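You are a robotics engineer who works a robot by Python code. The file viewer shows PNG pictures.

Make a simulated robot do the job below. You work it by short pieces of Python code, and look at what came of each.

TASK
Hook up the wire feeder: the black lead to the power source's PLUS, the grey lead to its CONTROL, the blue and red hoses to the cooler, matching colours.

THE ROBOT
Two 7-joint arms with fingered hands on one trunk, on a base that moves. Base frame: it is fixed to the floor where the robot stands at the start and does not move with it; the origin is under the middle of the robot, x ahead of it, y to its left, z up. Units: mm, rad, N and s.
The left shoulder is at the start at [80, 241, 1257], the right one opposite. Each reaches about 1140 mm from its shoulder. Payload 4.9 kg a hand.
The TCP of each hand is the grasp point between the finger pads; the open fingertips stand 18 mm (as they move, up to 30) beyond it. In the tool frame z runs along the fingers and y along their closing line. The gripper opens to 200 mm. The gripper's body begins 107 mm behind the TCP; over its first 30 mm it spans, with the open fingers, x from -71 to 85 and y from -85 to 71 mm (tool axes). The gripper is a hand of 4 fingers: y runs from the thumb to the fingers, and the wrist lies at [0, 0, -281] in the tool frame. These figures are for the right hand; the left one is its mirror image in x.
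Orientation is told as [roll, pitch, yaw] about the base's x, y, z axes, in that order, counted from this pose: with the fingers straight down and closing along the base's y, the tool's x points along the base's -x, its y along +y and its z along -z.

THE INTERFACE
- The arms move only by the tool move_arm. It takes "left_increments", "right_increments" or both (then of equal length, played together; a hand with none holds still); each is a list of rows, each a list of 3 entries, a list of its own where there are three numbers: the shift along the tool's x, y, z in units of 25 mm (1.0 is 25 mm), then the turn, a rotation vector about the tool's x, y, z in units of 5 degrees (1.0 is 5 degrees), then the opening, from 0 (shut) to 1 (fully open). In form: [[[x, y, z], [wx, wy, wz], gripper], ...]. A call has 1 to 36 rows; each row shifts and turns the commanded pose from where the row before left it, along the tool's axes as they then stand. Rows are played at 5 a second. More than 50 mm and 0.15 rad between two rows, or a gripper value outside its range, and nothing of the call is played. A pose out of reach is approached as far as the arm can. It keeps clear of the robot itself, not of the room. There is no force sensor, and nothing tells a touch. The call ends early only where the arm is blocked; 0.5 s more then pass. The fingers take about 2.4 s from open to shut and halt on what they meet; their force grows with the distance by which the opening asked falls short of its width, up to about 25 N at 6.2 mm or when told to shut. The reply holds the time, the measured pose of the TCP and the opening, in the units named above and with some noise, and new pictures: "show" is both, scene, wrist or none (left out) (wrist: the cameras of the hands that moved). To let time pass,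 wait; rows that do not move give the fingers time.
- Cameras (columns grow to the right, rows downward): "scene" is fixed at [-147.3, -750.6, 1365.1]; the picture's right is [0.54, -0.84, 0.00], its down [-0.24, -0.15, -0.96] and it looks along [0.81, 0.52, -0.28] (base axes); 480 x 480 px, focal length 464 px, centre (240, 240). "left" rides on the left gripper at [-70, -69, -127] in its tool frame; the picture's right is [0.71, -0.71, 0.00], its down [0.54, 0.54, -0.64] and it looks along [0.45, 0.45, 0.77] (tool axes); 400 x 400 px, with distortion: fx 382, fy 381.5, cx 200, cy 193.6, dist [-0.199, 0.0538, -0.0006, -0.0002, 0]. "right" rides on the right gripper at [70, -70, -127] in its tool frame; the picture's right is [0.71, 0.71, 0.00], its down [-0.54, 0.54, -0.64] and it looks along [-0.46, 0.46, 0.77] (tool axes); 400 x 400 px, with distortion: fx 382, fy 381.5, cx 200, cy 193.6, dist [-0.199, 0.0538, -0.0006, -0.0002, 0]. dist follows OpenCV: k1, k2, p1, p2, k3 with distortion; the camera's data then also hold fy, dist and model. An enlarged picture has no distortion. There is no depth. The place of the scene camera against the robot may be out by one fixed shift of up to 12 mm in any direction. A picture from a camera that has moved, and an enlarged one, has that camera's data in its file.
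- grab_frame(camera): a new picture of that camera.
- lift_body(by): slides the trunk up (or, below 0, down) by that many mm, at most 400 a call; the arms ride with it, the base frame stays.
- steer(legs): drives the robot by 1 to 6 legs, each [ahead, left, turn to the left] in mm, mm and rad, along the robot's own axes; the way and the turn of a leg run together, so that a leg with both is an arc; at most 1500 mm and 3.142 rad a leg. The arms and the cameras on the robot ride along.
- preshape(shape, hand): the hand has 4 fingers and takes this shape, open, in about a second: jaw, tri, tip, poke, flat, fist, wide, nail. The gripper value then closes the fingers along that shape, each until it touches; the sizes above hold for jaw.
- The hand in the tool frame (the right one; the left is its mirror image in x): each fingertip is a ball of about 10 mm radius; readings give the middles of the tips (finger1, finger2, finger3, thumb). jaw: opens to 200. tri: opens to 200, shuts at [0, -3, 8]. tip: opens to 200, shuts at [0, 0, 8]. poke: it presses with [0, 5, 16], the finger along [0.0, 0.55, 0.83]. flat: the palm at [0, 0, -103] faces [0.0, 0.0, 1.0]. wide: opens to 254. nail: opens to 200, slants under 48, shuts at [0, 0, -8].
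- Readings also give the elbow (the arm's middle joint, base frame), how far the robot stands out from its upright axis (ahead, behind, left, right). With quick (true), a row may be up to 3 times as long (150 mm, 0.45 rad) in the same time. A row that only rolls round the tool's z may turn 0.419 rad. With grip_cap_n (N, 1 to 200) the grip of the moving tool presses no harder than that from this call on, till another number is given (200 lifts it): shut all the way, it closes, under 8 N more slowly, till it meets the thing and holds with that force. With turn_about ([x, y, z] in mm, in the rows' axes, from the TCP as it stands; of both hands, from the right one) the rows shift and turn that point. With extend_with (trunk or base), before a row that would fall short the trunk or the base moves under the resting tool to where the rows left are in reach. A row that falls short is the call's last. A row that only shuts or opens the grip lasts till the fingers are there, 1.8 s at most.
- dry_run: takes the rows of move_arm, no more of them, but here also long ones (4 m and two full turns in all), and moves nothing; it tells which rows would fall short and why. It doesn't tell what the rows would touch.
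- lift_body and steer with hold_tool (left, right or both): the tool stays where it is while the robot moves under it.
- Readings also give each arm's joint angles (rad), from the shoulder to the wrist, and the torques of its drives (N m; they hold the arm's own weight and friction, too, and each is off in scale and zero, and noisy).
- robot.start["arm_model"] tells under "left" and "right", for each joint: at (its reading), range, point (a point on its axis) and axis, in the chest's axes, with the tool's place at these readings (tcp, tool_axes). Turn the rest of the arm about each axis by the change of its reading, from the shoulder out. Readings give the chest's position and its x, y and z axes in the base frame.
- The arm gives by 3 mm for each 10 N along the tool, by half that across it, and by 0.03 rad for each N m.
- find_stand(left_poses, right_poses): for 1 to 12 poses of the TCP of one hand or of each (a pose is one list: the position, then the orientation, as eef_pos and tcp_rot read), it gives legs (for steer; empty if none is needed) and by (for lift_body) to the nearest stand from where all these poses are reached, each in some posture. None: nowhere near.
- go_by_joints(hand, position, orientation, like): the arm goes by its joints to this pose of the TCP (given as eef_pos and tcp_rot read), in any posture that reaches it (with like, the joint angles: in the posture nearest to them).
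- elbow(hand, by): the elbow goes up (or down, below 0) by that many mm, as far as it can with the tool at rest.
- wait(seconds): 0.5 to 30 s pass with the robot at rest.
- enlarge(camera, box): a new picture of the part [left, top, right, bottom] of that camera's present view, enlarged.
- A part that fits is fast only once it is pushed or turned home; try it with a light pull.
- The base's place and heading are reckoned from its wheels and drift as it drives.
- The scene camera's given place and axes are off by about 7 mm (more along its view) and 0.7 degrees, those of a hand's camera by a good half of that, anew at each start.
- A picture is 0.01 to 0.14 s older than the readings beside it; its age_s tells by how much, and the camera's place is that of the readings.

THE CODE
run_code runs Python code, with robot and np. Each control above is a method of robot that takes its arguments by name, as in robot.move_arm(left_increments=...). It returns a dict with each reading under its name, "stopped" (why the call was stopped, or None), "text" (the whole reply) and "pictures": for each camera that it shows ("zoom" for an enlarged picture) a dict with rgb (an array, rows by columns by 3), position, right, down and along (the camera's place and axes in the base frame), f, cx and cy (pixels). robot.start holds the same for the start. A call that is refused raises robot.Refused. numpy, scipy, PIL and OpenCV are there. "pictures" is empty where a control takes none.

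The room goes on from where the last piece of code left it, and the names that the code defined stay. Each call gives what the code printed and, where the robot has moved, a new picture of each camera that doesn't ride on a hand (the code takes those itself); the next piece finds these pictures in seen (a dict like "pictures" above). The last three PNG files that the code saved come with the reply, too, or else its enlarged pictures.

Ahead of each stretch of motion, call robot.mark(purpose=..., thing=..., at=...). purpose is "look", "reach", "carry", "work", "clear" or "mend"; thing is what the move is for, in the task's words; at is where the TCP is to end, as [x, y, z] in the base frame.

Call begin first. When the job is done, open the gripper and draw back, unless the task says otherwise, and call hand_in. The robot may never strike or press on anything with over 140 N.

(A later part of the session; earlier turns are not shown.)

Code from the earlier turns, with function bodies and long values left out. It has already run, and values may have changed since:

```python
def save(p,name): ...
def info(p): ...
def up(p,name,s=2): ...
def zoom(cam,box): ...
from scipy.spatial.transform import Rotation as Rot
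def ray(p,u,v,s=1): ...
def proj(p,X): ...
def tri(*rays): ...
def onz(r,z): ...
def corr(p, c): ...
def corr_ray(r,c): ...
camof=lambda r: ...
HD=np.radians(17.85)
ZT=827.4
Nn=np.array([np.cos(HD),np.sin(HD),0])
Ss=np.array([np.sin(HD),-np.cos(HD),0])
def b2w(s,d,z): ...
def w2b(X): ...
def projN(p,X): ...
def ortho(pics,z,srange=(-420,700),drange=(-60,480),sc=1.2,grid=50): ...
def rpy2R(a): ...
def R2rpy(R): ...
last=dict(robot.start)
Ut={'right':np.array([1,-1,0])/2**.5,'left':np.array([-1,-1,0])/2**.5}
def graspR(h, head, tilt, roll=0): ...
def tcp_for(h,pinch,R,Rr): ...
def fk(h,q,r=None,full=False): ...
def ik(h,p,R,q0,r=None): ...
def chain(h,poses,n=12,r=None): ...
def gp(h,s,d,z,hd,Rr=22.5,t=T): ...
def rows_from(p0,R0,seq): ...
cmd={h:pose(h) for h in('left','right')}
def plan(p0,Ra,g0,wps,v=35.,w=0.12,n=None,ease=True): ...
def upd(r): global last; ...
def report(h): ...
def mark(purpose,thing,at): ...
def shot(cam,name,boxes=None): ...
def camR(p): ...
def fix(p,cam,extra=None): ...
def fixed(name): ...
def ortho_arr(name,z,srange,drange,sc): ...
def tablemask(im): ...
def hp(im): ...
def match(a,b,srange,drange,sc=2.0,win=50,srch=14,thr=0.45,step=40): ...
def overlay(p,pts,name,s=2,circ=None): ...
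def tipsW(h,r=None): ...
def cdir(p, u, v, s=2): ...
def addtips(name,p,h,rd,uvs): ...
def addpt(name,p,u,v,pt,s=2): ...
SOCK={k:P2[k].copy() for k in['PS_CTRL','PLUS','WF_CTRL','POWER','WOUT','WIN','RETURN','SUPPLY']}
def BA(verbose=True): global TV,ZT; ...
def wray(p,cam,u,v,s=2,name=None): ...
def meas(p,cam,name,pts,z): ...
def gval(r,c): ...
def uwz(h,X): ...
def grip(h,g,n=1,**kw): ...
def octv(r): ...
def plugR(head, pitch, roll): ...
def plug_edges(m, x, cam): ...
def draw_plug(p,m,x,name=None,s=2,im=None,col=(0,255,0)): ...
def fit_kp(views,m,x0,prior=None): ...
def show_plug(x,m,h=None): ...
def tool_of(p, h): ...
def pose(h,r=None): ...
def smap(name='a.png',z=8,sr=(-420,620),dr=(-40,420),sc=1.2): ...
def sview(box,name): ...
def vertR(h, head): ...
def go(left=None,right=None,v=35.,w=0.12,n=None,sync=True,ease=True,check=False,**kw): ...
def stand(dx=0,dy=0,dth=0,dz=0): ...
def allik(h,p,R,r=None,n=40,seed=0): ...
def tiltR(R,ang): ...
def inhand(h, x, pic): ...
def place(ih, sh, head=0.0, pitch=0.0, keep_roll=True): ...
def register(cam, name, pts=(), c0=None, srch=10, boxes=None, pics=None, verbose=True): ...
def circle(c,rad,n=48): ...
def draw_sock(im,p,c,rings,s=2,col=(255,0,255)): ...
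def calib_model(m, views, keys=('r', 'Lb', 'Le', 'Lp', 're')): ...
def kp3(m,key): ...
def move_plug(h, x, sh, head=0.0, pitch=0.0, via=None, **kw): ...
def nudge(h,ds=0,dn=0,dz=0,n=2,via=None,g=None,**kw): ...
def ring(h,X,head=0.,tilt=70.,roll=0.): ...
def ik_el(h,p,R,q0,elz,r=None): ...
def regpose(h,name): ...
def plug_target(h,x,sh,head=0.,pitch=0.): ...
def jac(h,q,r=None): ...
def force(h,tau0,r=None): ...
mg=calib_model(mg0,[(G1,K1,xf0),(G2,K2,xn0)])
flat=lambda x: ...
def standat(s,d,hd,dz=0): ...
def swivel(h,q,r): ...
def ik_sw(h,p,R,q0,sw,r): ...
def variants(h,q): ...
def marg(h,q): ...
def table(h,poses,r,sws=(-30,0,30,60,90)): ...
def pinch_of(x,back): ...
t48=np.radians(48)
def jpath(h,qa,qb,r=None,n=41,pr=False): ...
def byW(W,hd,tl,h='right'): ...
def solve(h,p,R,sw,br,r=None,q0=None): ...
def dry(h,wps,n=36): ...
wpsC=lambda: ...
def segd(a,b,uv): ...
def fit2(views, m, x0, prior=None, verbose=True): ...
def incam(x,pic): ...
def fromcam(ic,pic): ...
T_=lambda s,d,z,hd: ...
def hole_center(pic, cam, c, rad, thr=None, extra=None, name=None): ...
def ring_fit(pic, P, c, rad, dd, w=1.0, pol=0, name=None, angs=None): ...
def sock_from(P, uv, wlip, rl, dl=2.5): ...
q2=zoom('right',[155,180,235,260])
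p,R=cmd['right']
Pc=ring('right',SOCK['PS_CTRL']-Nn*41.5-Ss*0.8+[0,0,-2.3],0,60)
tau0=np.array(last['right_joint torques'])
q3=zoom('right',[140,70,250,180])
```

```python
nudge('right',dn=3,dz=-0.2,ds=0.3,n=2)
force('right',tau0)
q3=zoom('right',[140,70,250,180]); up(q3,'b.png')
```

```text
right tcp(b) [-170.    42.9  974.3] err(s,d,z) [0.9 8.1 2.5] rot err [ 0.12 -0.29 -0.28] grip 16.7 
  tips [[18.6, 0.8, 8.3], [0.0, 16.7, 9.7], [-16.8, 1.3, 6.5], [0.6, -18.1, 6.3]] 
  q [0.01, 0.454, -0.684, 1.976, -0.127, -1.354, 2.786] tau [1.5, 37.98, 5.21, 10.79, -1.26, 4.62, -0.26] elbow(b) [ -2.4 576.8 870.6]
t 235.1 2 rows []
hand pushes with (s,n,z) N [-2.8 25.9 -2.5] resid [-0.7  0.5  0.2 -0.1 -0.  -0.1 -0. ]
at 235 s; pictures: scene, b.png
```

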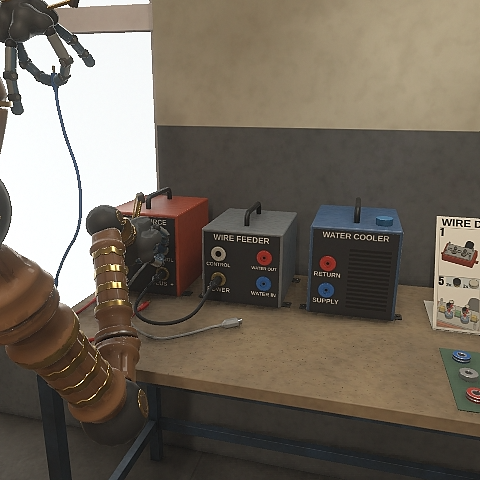

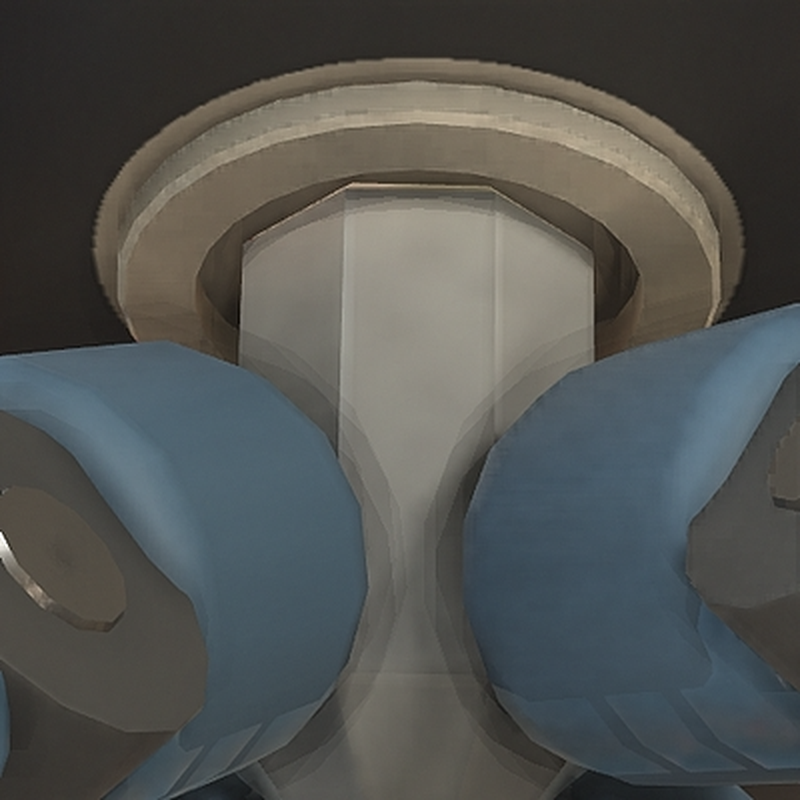

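```python
nudge('right',dn=3,dz=0.8,ds=0.5,n=4,via=(0.3,2,-1.2))
force('right',tau0)
q3=zoom('right',[140,70,250,180]); up(q3,'b.png')
G1=sview([218,308,250,340],'c.png')
```

```text
right tcp(b) [-169.1   42.4  975.7] err(s,d,z) [ 1.3 10.6  3.1] rot err [-0.01 -0.04 -0.4 ] grip 16.7 
  tips [[18.6, 0.8, 8.3], [0.0, 16.7, 9.7], [-16.8, 1.3, 6.5], [-0.2, -17.1, 6.3]] 
  q [0.007, 0.459, -0.682, 1.97, -0.122, -1.36, 2.787] tau [2.16, 41.24, 5.19, 10.27, -1.61, 5.9, -0.28] elbow(b) [ -2.7 578.3 867. ]
t 236.2 4 rows []
hand pushes with (s,n,z) N [-3.9 33.6 -1.6] resid [-0.1  1.1 -0.5 -0.2 -0.1 -0.2 -0. ]
at 236 s; pictures: scene, b.png, c.png
```

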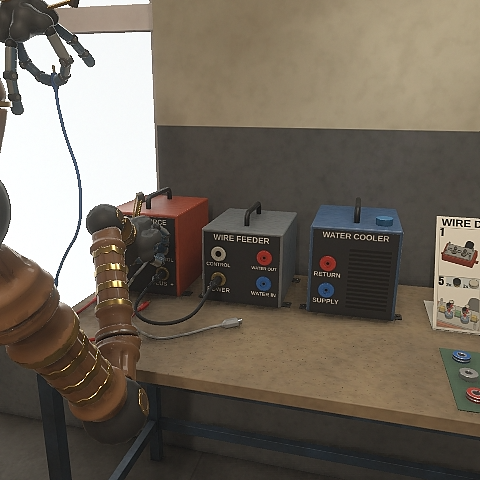

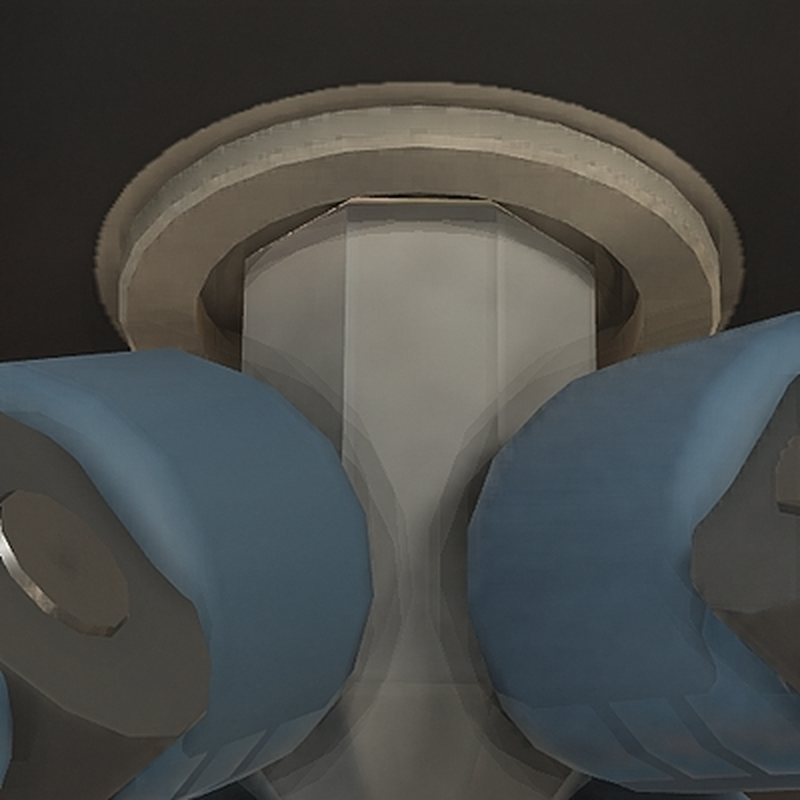

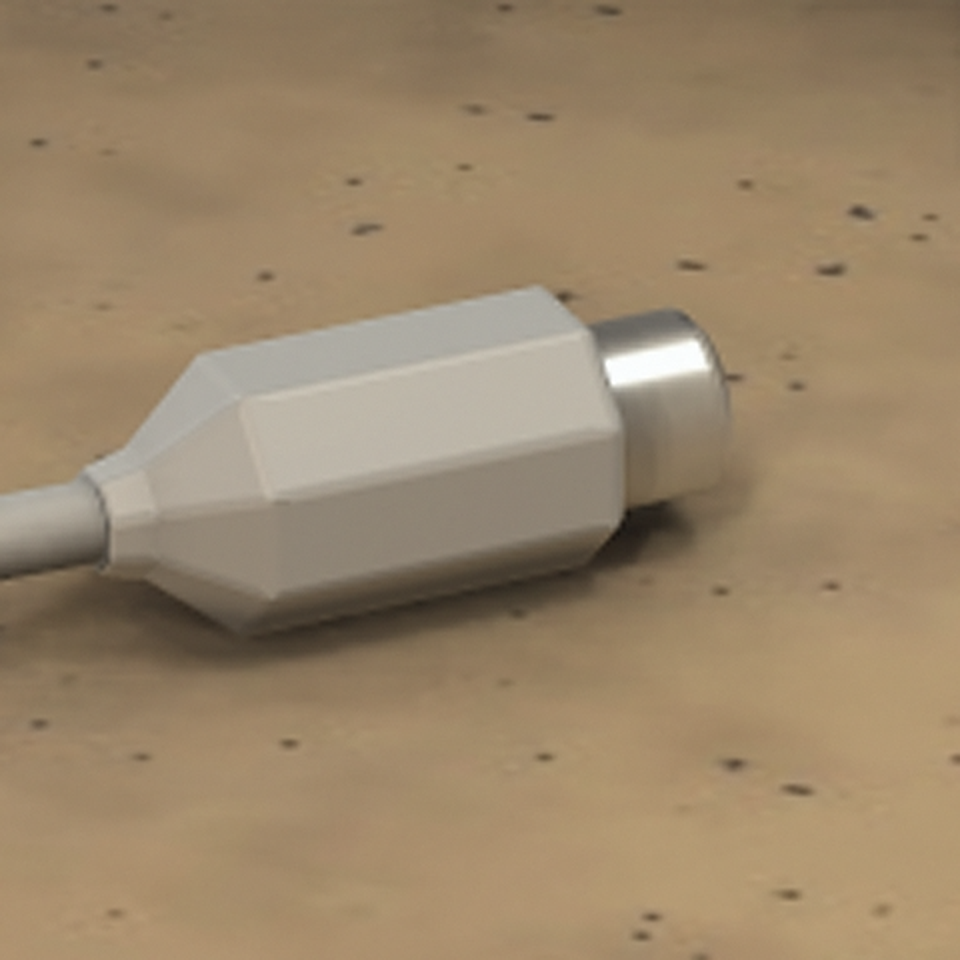

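```python
xf=fit2([(G1,dict(s7=(538,287),s0=(588,333),s1=(622,430),s2=(622,522),s3=(585,565),b7=(201,354),b0=(243,399),b1=(273,500),b2=(275,595),b3=(245,634),e0=(101,483),e1=(111,527),e2=(110,565)))],mg,np.r_[b2w(85,118,ZT+11),HD-0.6,0,0],lambda x:[(x[2]-ZT-mg['r'])/0.1,x[4]/0.01]); show_plug(xf,mg)
pf=pinch_of(xf,25.5); pf[2]=ZT+11.3; hf=np.degrees(xf[3]-HD)
pg,Rg=gp('right',*pf,hf,19.1,t48); pre=(pg-Rg[:,2]*20+[0,0,45],Rg)
p,R=cmd['right']
wps=[(p-Nn*30+[0,0,45],R),gp('right',-70,100,990,-5,19.1,np.radians(54)),gp('right',20,130,940,hf*0.7,19.1,t48),pre]
print(dry('right',wps+[(pg,Rg)])['text'])
table('right',[('far',pg,Rg)],last,sws=(-30,-15,0,15,30))
```

```text
rms 2.39 sd [0.2 0.2 0.1] [0.4 0.2 0.5] res [5, -1, 1, -4, -1, -1, -2, 5, 1, 0, -3, 1, 0, 0, 1, 0, -1, 4, -3, 3, 0, 2, 2, -3, 3, -4, 0, -1]
shoulder(b) [ 86.8 121.5 831.5] tip(b) [ 96.5 113.1 831.4] head/pitch/roll [-49.4  -0.2   0. ]
every row is in reach
right fingertips at the last pose, as now bent (base frame): [[768.0, -169.0, 854.0], [755.0, -159.0, 835.0], [766.0, -140.0, 837.0], [780.0, -147.0, 855.0]]
far
    -30 [-1.25  0.53  1.15  1.87 -0.88 -1.28  2.76] m0.24@7 | [-1.25  0.53  1.15  1.87  2.26  1.28 -0.38] m0.60@5 el [-224.  627.  881.]
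    -15 [-0.97  0.37  0.73  1.87 -0.77 -1.44  2.91] m0.09@7 | [-0.97  0.37  0.73  1.87  2.37  1.44 -0.23] m0.49@5 el [-146.  635.  851.]
    0 [-0.38  0.29  0.01  1.87 -0.64 -1.58  3.08] m-0.08@7 | [-0.38  0.29  0.01  1.87  2.51  1.58 -0.06] m0.36@5 el [-63. 633. 841.]
    15 [ 0.21  0.37 -0.72  1.87 -0.48 -1.69 -3.02] m-0.02@7 | [ 0.21  0.37 -0.72  1.87  2.66  1.69  0.12] m0.20@5 el [ 20. 624. 851.]
    30 [ 0.49  0.53 -1.14  1.87 -0.3  -1.78 -2.82] m0.19@7 | [ 0.49  0.53 -1.14  1.87  2.84  1.78  0.33] m0.02@5 el [ 97. 607. 881.]
at 236 s; pictures: scene
```

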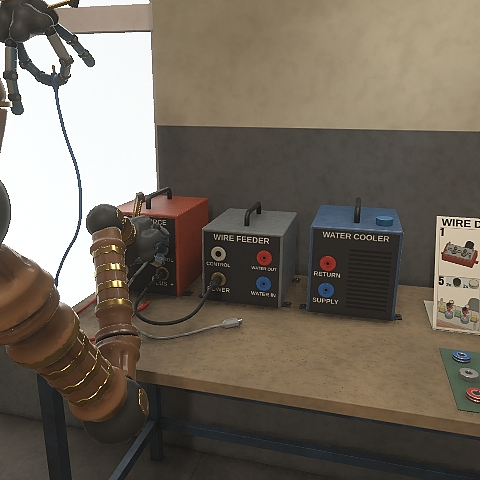

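```python
p,R=cmd['right']
mark('clear','grey lead',p-Nn*30+[0,0,45])
go(right=[(p-Nn*13+[0,0,1],R,0.21)],n=3,sync=False,ease=False,grip_cap_n=20)
q3=zoom('right',[140,70,250,180]); up(q3,'a.png')
mark('reach','grey lead',pre[0])
go(right=[(p-Nn*32+[0,0,42],R,None),(*gp('right',-95,85,1003,-3,19.1,np.radians(56)),None),(*gp('right',-5,92,975,-6,19.1,np.radians(54)),None)],sync=False,v=30)
up(robot.grab_frame(camera='right')['pictures']['right'],'b.png')
P=fix(robot.grab_frame(camera='right')['pictures']['right'],'right'); u,v=proj(P,SOCK['POWER']); print(u,v)
q4=zoom('right',[u-35,v-30,u+35,v+40]); up(q4,'c.png')
```

```text
right tcp(b) [-169.    44.5  975.2] err(s,d,z) [ 1.4 -0.2  1.5] rot err [ 0.18 -0.47 -0.27] grip 42.1 
  tips [[29.1, 1.7, 8.1], [0.6, 27.3, 8.1], [-26.7, 0.6, 7.8], [0.1, -31.7, 8.0]] 
  q [0.01, 0.443, -0.681, 1.991, -0.131, -1.356, 2.779] tau [1.02, 31.78, 3.34, 16.6, -0.68, 1.6, -0.34] elbow(b) [ -4.3 581.  863.4]
t 237.3 3 rows []
right tcp(b) [ -4.5  85.9 998.5] err(s,d,z) [-0.  -1.4  3.3] rot err [ 0.02 -0.37 -0.15] grip 42.8 
  tips [[30.9, 0.0, 8.6], [-0.3, 31.4, 8.5], [-29.8, 1.8, 8.4], [-0.1, -30.1, 8.1]] 
  q [0.213, 0.435, -0.569, 2.129, 0.045, -1.555, 2.604] tau [0.72, 31.85, 2.68, 14.78, -0.34, 1.53, -0.25] elbow(b) [ 39.9 597.2 865.2]
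t 239.8 10 rows []
192.31845211451554 113.70925136571464
at 240 s; pictures: scene, a.png, b.png, c.png
```

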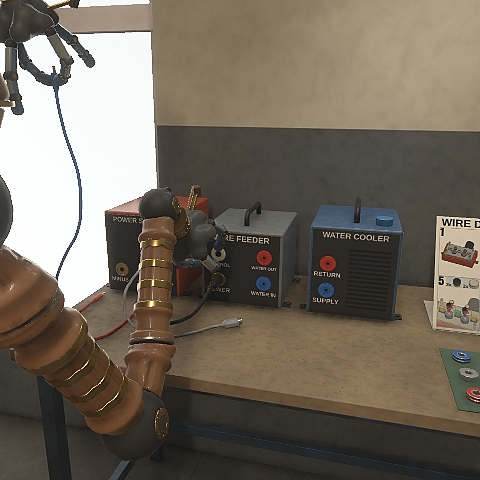

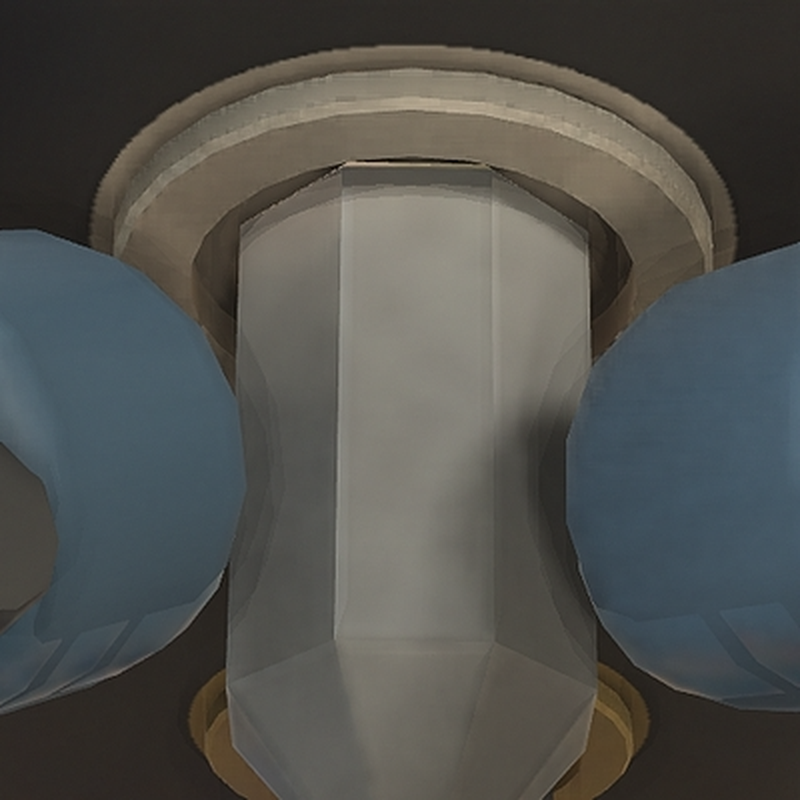

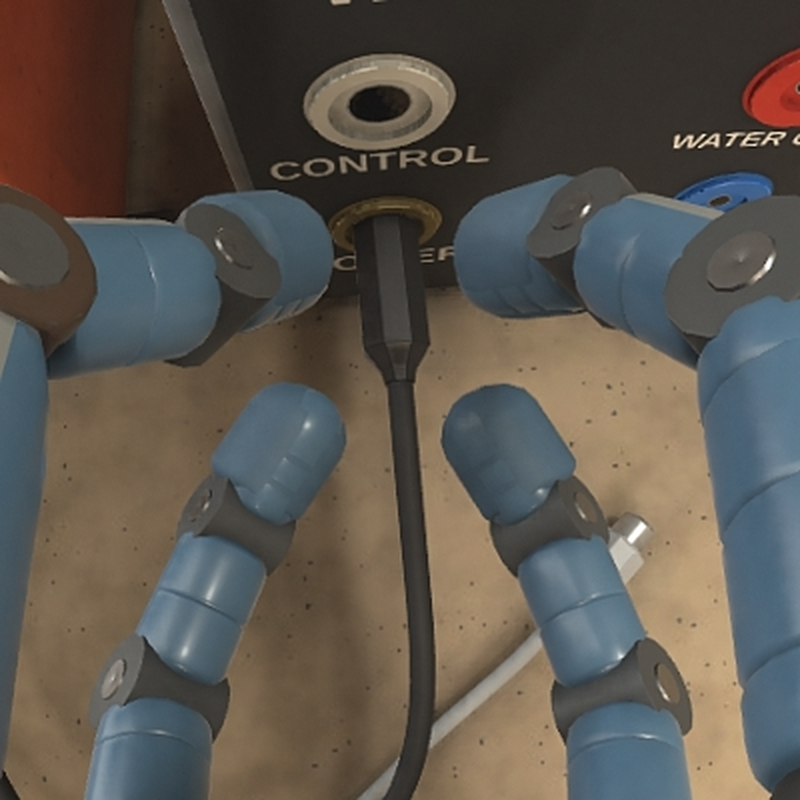

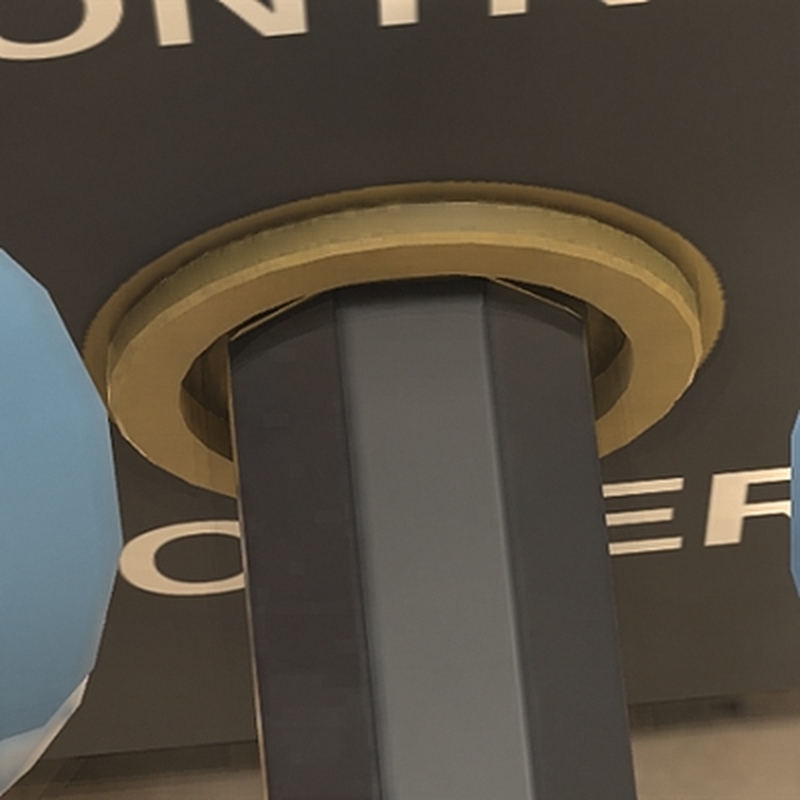

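```python
Pc=ring('right',SOCK['POWER']-Nn*51.5-Ss*0.5+[0,0,-2.0],0,60)
mark('work','black lead',Pc[0])
go(right=[(Pc[0]-Nn*8+[0,0,35],Pc[1],0.23),(Pc[0],Pc[1],None)],sync=False,v=28)
tau0=np.array(last['right_joint torques'])
grip('right',0.0,1,grip_cap_n=9)
q3=zoom('right',[150,40,240,130]); up(q3,'a.png')
nudge('right',dn=10,dz=0.8,n=5,via=(0,7.5,-1.0))
force('right',tau0)
q3=zoom('right',[150,40,240,130]); up(q3,'b.png')
up(robot.grab_frame(camera='right')['pictures']['right'],'c.png')
```

```text
right tcp(b) [ -0.4  57.3 899.7] err(s,d,z) [-0.2 -0.8  2.2] rot err [ 0.17 -0.24 -0.12] grip 46.8 
  tips [[33.2, 0.3, 7.7], [-0.2, 33.2, 8.4], [-33.4, -0.1, 8.0], [-0.1, -31.6, 8.5]] 
  q [0.302, 0.26, -0.593, 1.984, 0.11, -1.141, 2.421] tau [0.91, 28.22, 2.0, 17.7, 0.08, 1.94, -0.23] elbow(b) [ 17.1 661.5 833.7]
t 241.4 6 rows []
right tcp(b) [ -0.   57.4 899.6] err(s,d,z) [ 0.3 -0.7  2.1] rot err [ 0.19 -0.24 -0.21] grip 17.3 
  tips [[19.2, -0.8, 7.5], [-0.3, 18.7, 9.1], [-18.1, 0.1, 7.8], [-0.3, -17.8, 7.6]] 
  q [0.302, 0.26, -0.592, 1.984, 0.112, -1.14, 2.419] tau [0.76, 27.74, 1.91, 16.86, 0.27, 1.66, -0.23] elbow(b) [ 18.1 662.2 836.6]
t 243.1 None []
right tcp(b) [  0.4  55.6 901.2] err(s,d,z) [0.7 7.5 2.8] rot err [ 0.1   0.04 -0.22] grip 18.1 
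  tips [[17.5, 1.3, 7.1], [-1.7, 18.7, 9.4], [-18.5, 0.1, 7.0], [1.0, -16.3, 6.7]] 
  q [0.295, 0.274, -0.59, 1.972, 0.113, -1.147, 2.426] tau [0.14, 36.73, 2.52, 15.81, -0.13, 5.33, -0.25] elbow(b) [ 14.9 658.9 836.6]
t 244.5 5 rows []
hand pushes with (s,n,z) N [ 0.5 25.7  0.1] resid [ 0.1  0.9  0.  -0.1  0.1 -0.2 -0. ]
at 245 s; pictures: scene, a.png, b.png, c.png
```

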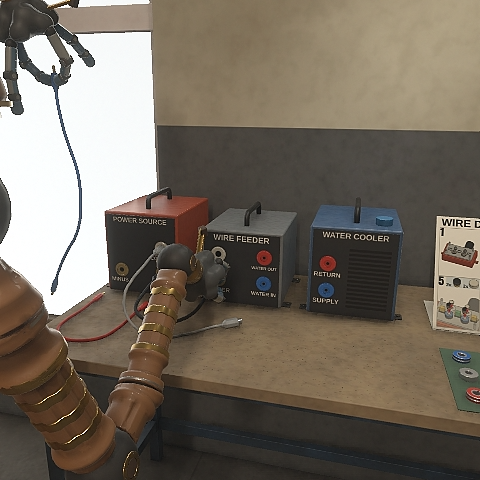

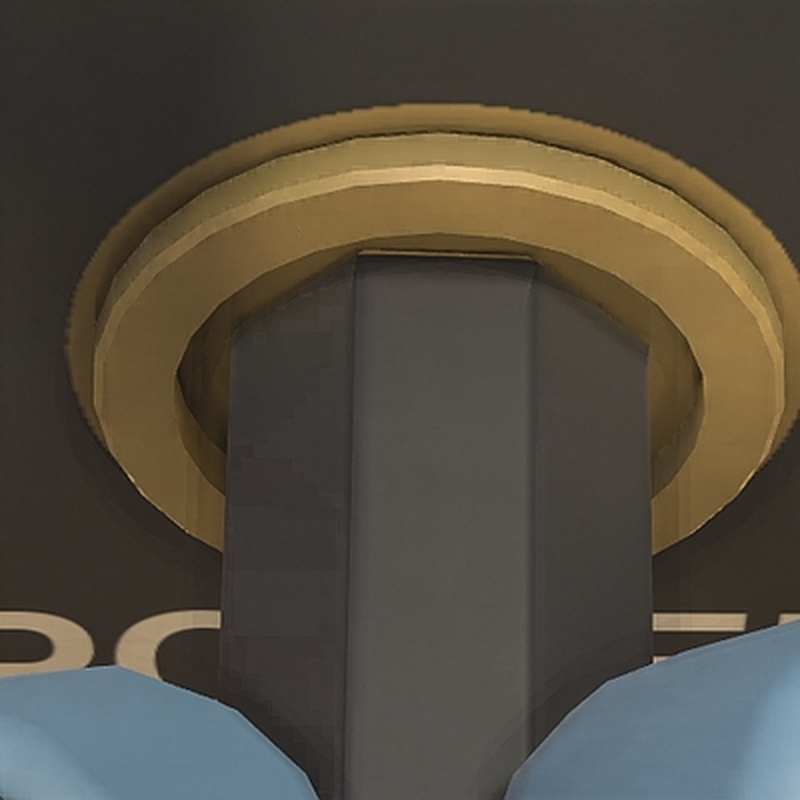

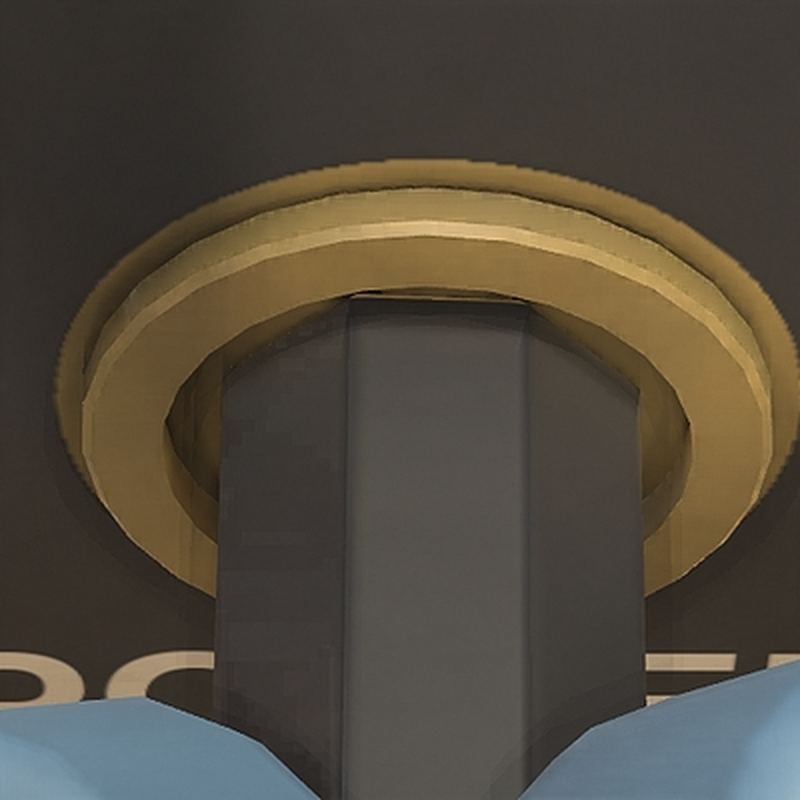

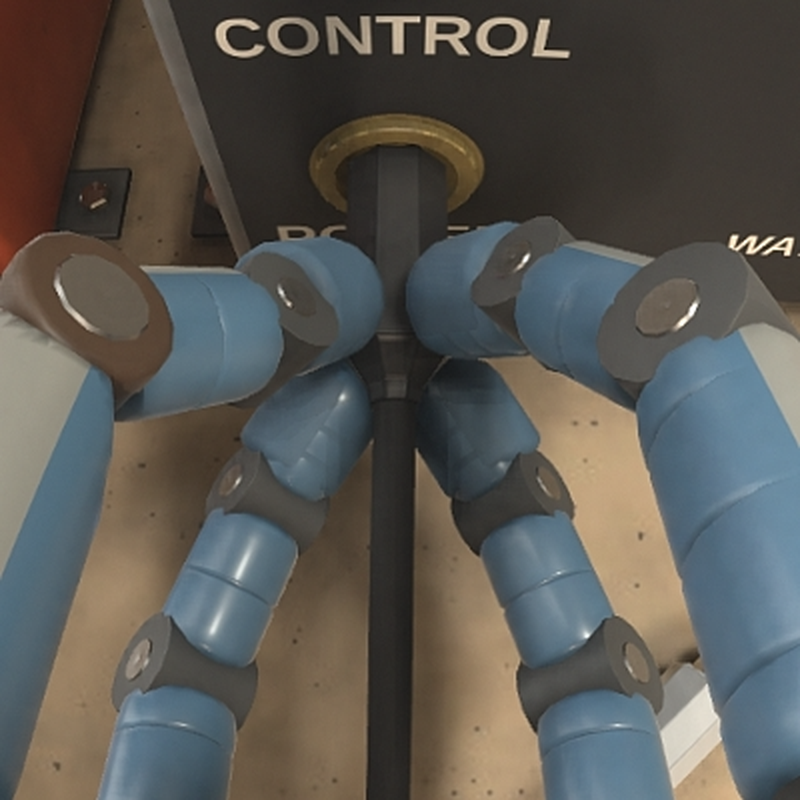

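```python
p,R=cmd['right']
mark('clear','black lead',p-Nn*25+[0,0,45])
go(right=[(p-Nn*11+[0,0,1],R,0.21)],n=3,sync=False,ease=False,grip_cap_n=20)
wps=[(p-Nn*26+[0,0,44],R),gp('right',35,110,935,hf*0.55,19.1,np.radians(52)),pre]
print(dry('right',wps+[(pg,Rg)])['text'])
mark('reach','grey lead',pre[0])
go(right=[(a,b,None) for a,b in wps],sync=False,v=28,w=0.10)
up(robot.grab_frame(camera='right')['pictures']['right'],'a.png')
qa=zoom('right',[140,120,260,240]); A=fix(qa,'right'); draw_plug(A,mg,xf,'b.png')
sview([120,240,280,370],'c.png')
```

```text
right tcp(b) [  0.4  57.9 902.2] err(s,d,z) [ 0.7 -1.2  2.9] rot err [ 0.11 -0.31 -0.08] grip 39.9 
  tips [[28.2, -0.4, 6.4], [-0.9, 29.3, 8.9], [-28.2, 1.1, 8.2], [-0.3, -28.5, 6.4]] 
  q [0.298, 0.262, -0.586, 1.988, 0.113, -1.145, 2.416] tau [1.5, 27.45, 2.11, 17.94, 0.19, 1.82, -0.28] elbow(b) [ 15.5 661.5 833.2]
t 245.6 3 rows []
every row is in reach
right fingertips at the last pose, as now bent (base frame): [[756.0, -181.0, 861.0], [733.0, -167.0, 830.0], [754.0, -134.0, 830.0], [776.0, -147.0, 861.0]]
right tcp(b) [ 62.6 142.2 912.4] err(s,d,z) [ 1.2 -1.2  2.8] rot err [ 0.12 -0.26 -0.19] grip 42.0 
  tips [[31.1, 0.7, 9.0], [-0.1, 31.2, 8.0], [-31.7, 0.8, 8.0], [-0.1, -31.4, 7.9]] 
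  q [-0.358, 0.342, -0.051, 1.984, -0.649, -1.721, 3.018] tau [1.58, 32.76, -0.31, 15.32, -1.05, 1.14, -0.31] elbow(b) [-59.4 609.  849. ]
t 248.7 13 rows []
at 249 s; pictures: scene, a.png, b.png, c.png
```

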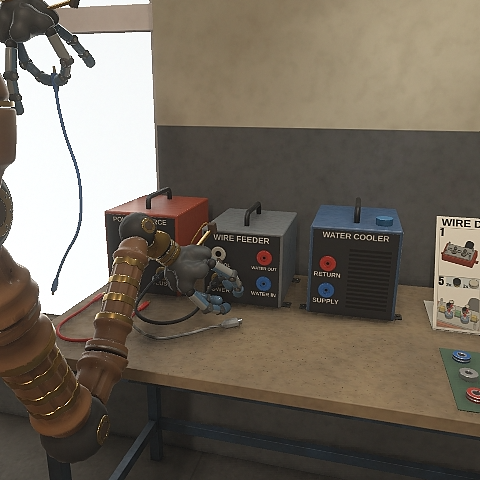

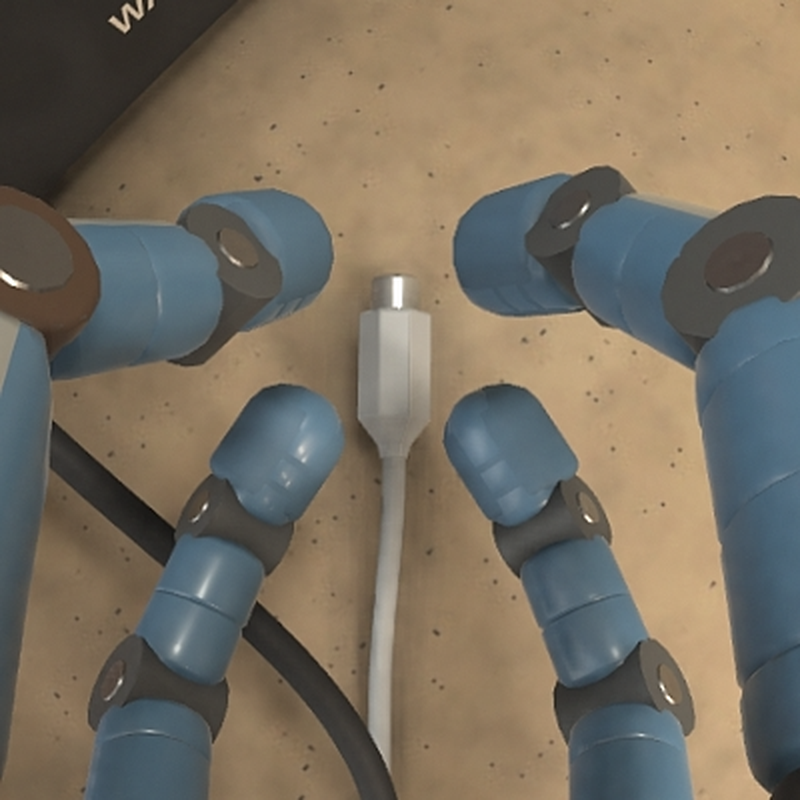

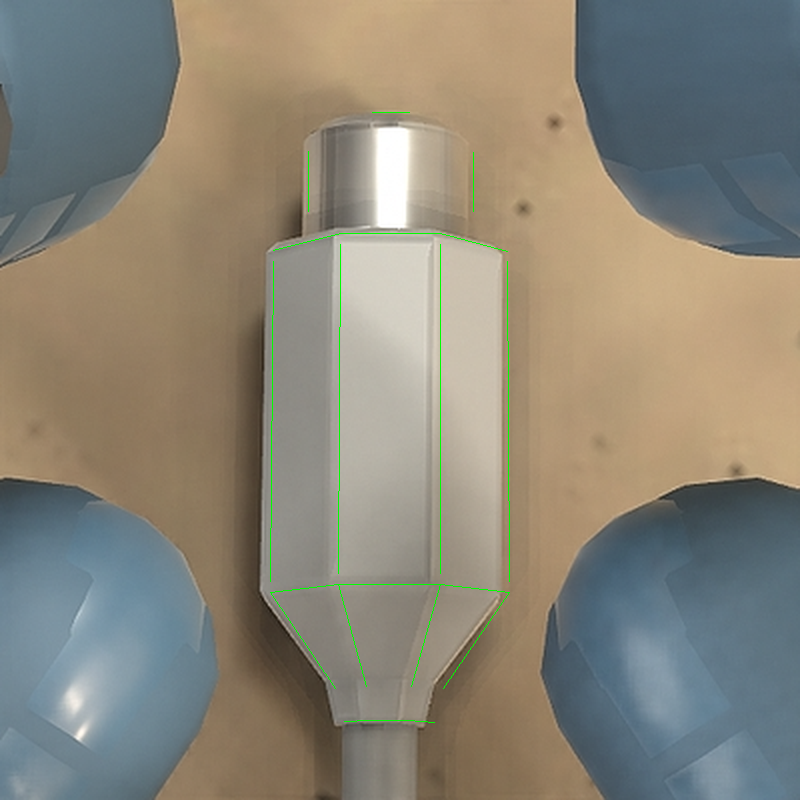

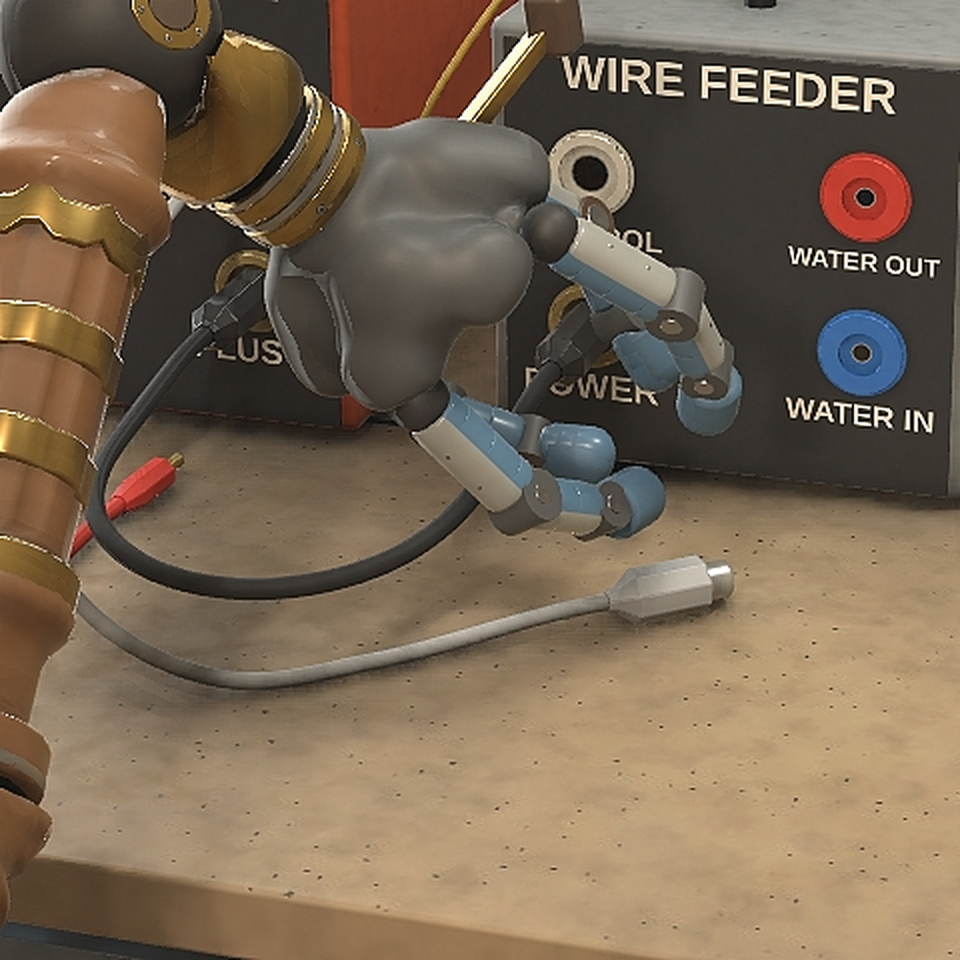

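```python
rt=plugR(*xf[3:6])[:,1]
pg2=pg-rt*0.6
mark('reach','grey lead',pg2)
go(right=[(pg2-Rg[:,2]*6+[0,0,16],Rg,None),(pg2,Rg,None)],n=6)
up(robot.grab_frame(camera='right')['pictures']['right'],'a.png')
qa=zoom('right',[110,100,280,270]); up(qa,'b.png')
sview([150,260,260,350],'c.png')
print([w2b(t) for t in tipsW('right')])
```

```text
right tcp(b) [ 70.8 132.5 854. ] err(s,d,z) [-1.4 -0.7  2.7] rot err [1.23 0.01 0.12] grip 41.4 
  tips [[31.1, 0.7, 9.0], [-0.1, 31.2, 8.0], [-27.7, -3.3, 6.9], [-0.1, -31.4, 7.9]] 
  q [-0.644, 0.3, 0.321, 1.902, -0.672, -1.539, 3.011] tau [1.21, 21.86, -0.3, 9.94, 0.16, -1.27, -0.64] elbow(b) [-94.5 634.7 842. ]
t 250.7 6 rows []
[array([101.7, 135.7, 863.4]), array([ 78. , 154.7, 832. ]), array([ 51.3, 119.9, 837.1]), array([ 72.2, 102.1, 865.4])]
at 251 s; pictures: scene, a.png, b.png, c.png
```

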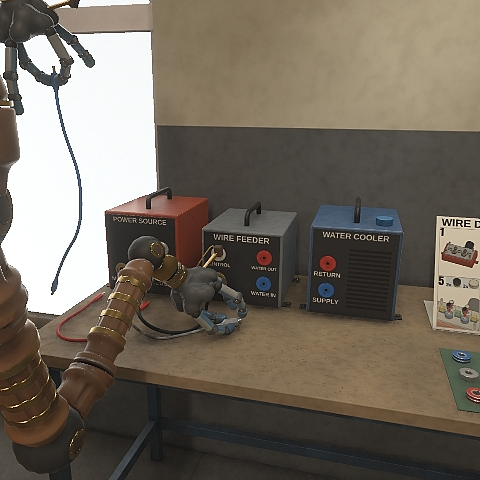

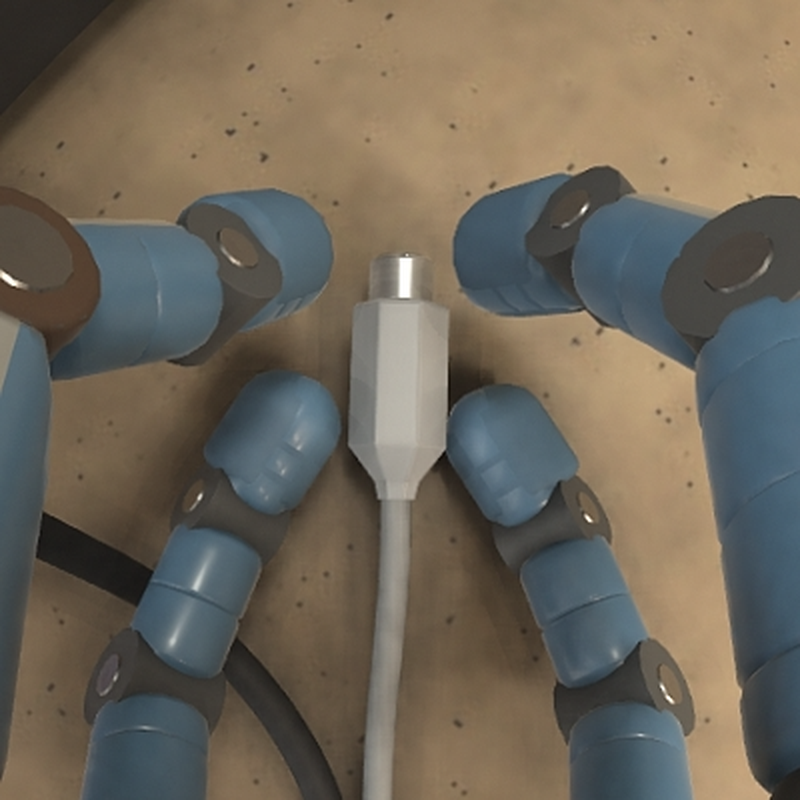

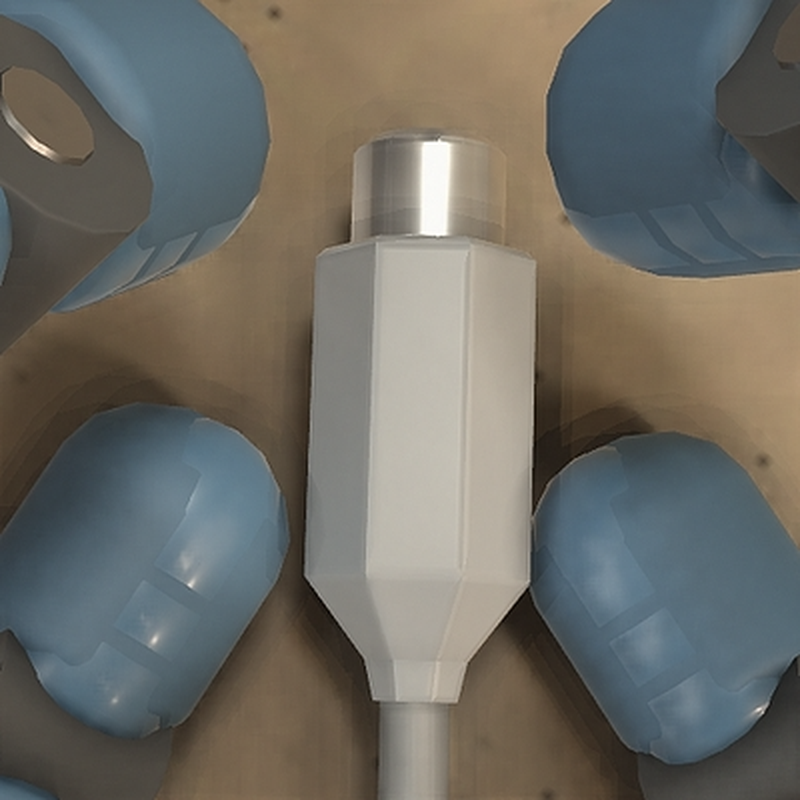

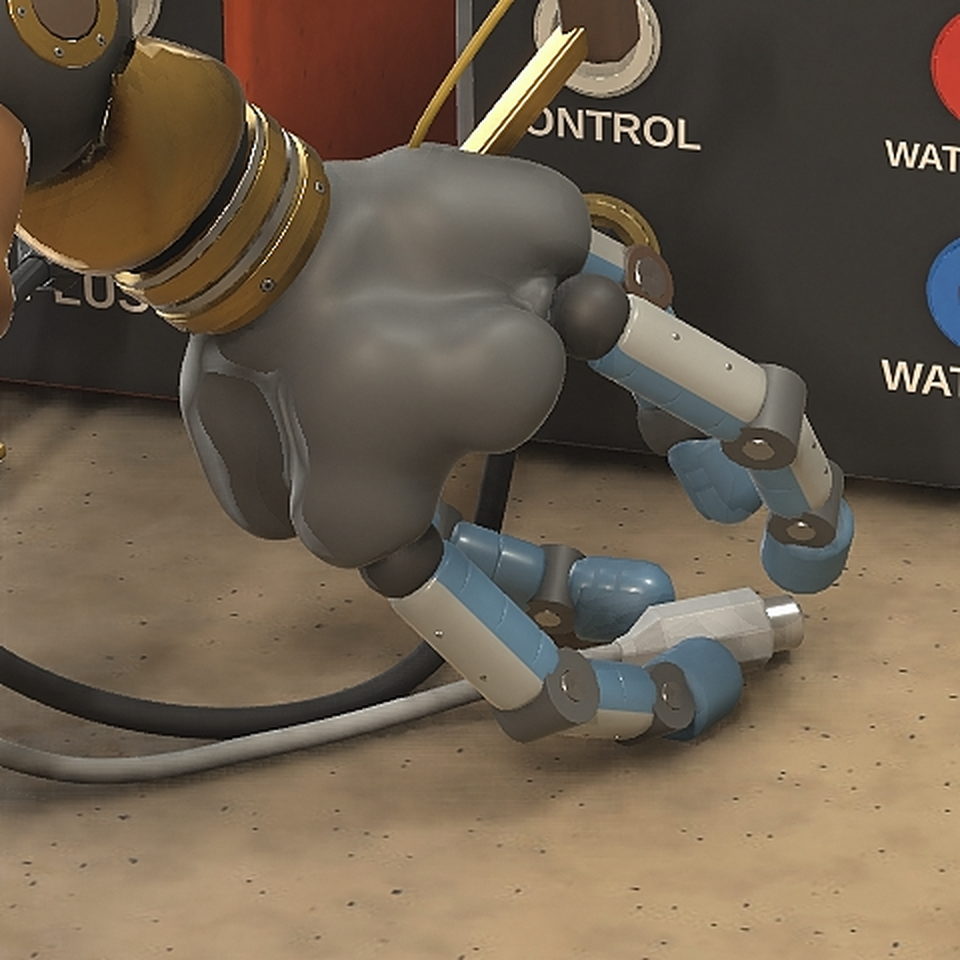

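```python
p,R=cmd['right']; f_=plugR(*xf[3:6])[:,0]
piv=p+R@(-21*Ut['right']+np.array([0,0,8.])); D=Rot.from_rotvec(-rt*np.radians(6)).as_matrix()
print((D@R)[2,2],R[2,2])
go(right=[(piv+D@(p-piv)+f_*1.5+rt*0.8+[0,0,0.5],D@R,None)],n=3,sync=False,ease=False)
qa=zoom('right',[110,100,280,270]); up(qa,'b.png')
sview([180,280,250,350],'c.png')
print([w2b(t) for t in tipsW('right')])
```

```text
-0.743144811107747 -0.6691306063588585
right tcp(b) [ 73.2 131.  853. ] err(s,d,z) [-2.3 -0.5  2.2] rot err [ 1.05 -0.03 -0.08] grip 41.9 
  tips [[31.1, 0.7, 9.0], [-0.1, 31.2, 8.0], [-32.7, 2.3, 8.3], [-0.1, -31.4, 7.9]] 
  q [-0.623, 0.354, 0.347, 1.883, -0.611, -1.625, 2.955] tau [0.86, 24.07, -0.97, 10.44, -0.11, -1.24, -0.68] elbow(b) [-95.5 613.  849.9]
t 252.1 3 rows []
[array([105.2, 134. , 860.9]), array([ 79.2, 155. , 832.8]), array([ 49.6, 123.1, 831.5]), array([ 75.9, 100.2, 862.9])]
at 252 s; pictures: scene, b.png, c.png
```

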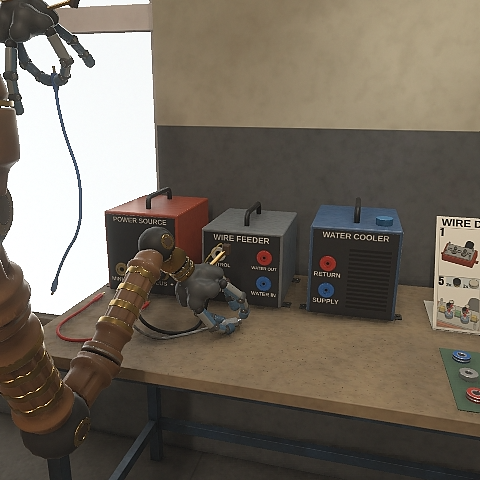

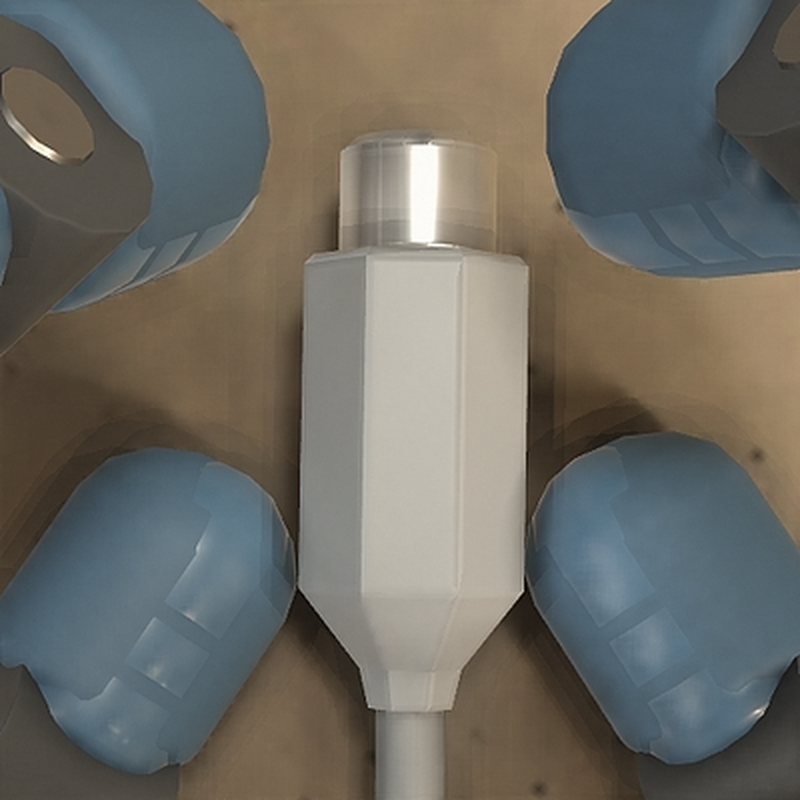

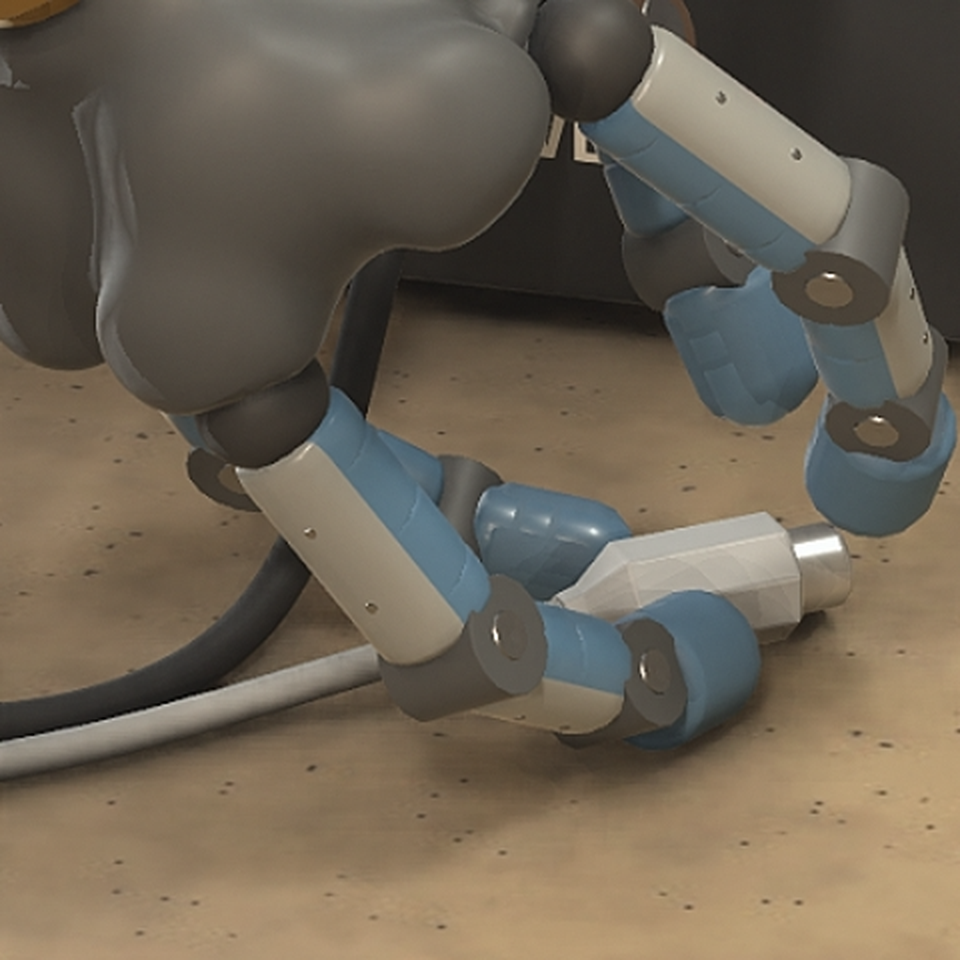

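```python
grip('right',0.04,1,grip_cap_n=6)
qa=zoom('right',[110,100,280,270]); up(qa,'a.png')
```

```text
right tcp(b) [ 73.5 132.8 850.5] err(s,d,z) [-2.   1.3 -0.3] rot err [0.39 0.18 0.5 ] grip 13.9 
  tips [[13.8, 0.1, 6.9], [4.9, 21.0, 9.9], [-20.8, -3.3, 9.1], [0.2, -12.5, 6.0]] 
  q [-0.625, 0.347, 0.344, 1.885, -0.614, -1.621, 2.944] tau [1.93, 31.01, -1.22, 14.92, -0.95, 1.7, -0.24] elbow(b) [-96.  613.1 847.7]
t 253.2 None []
at 253 s; pictures: scene, a.png
```

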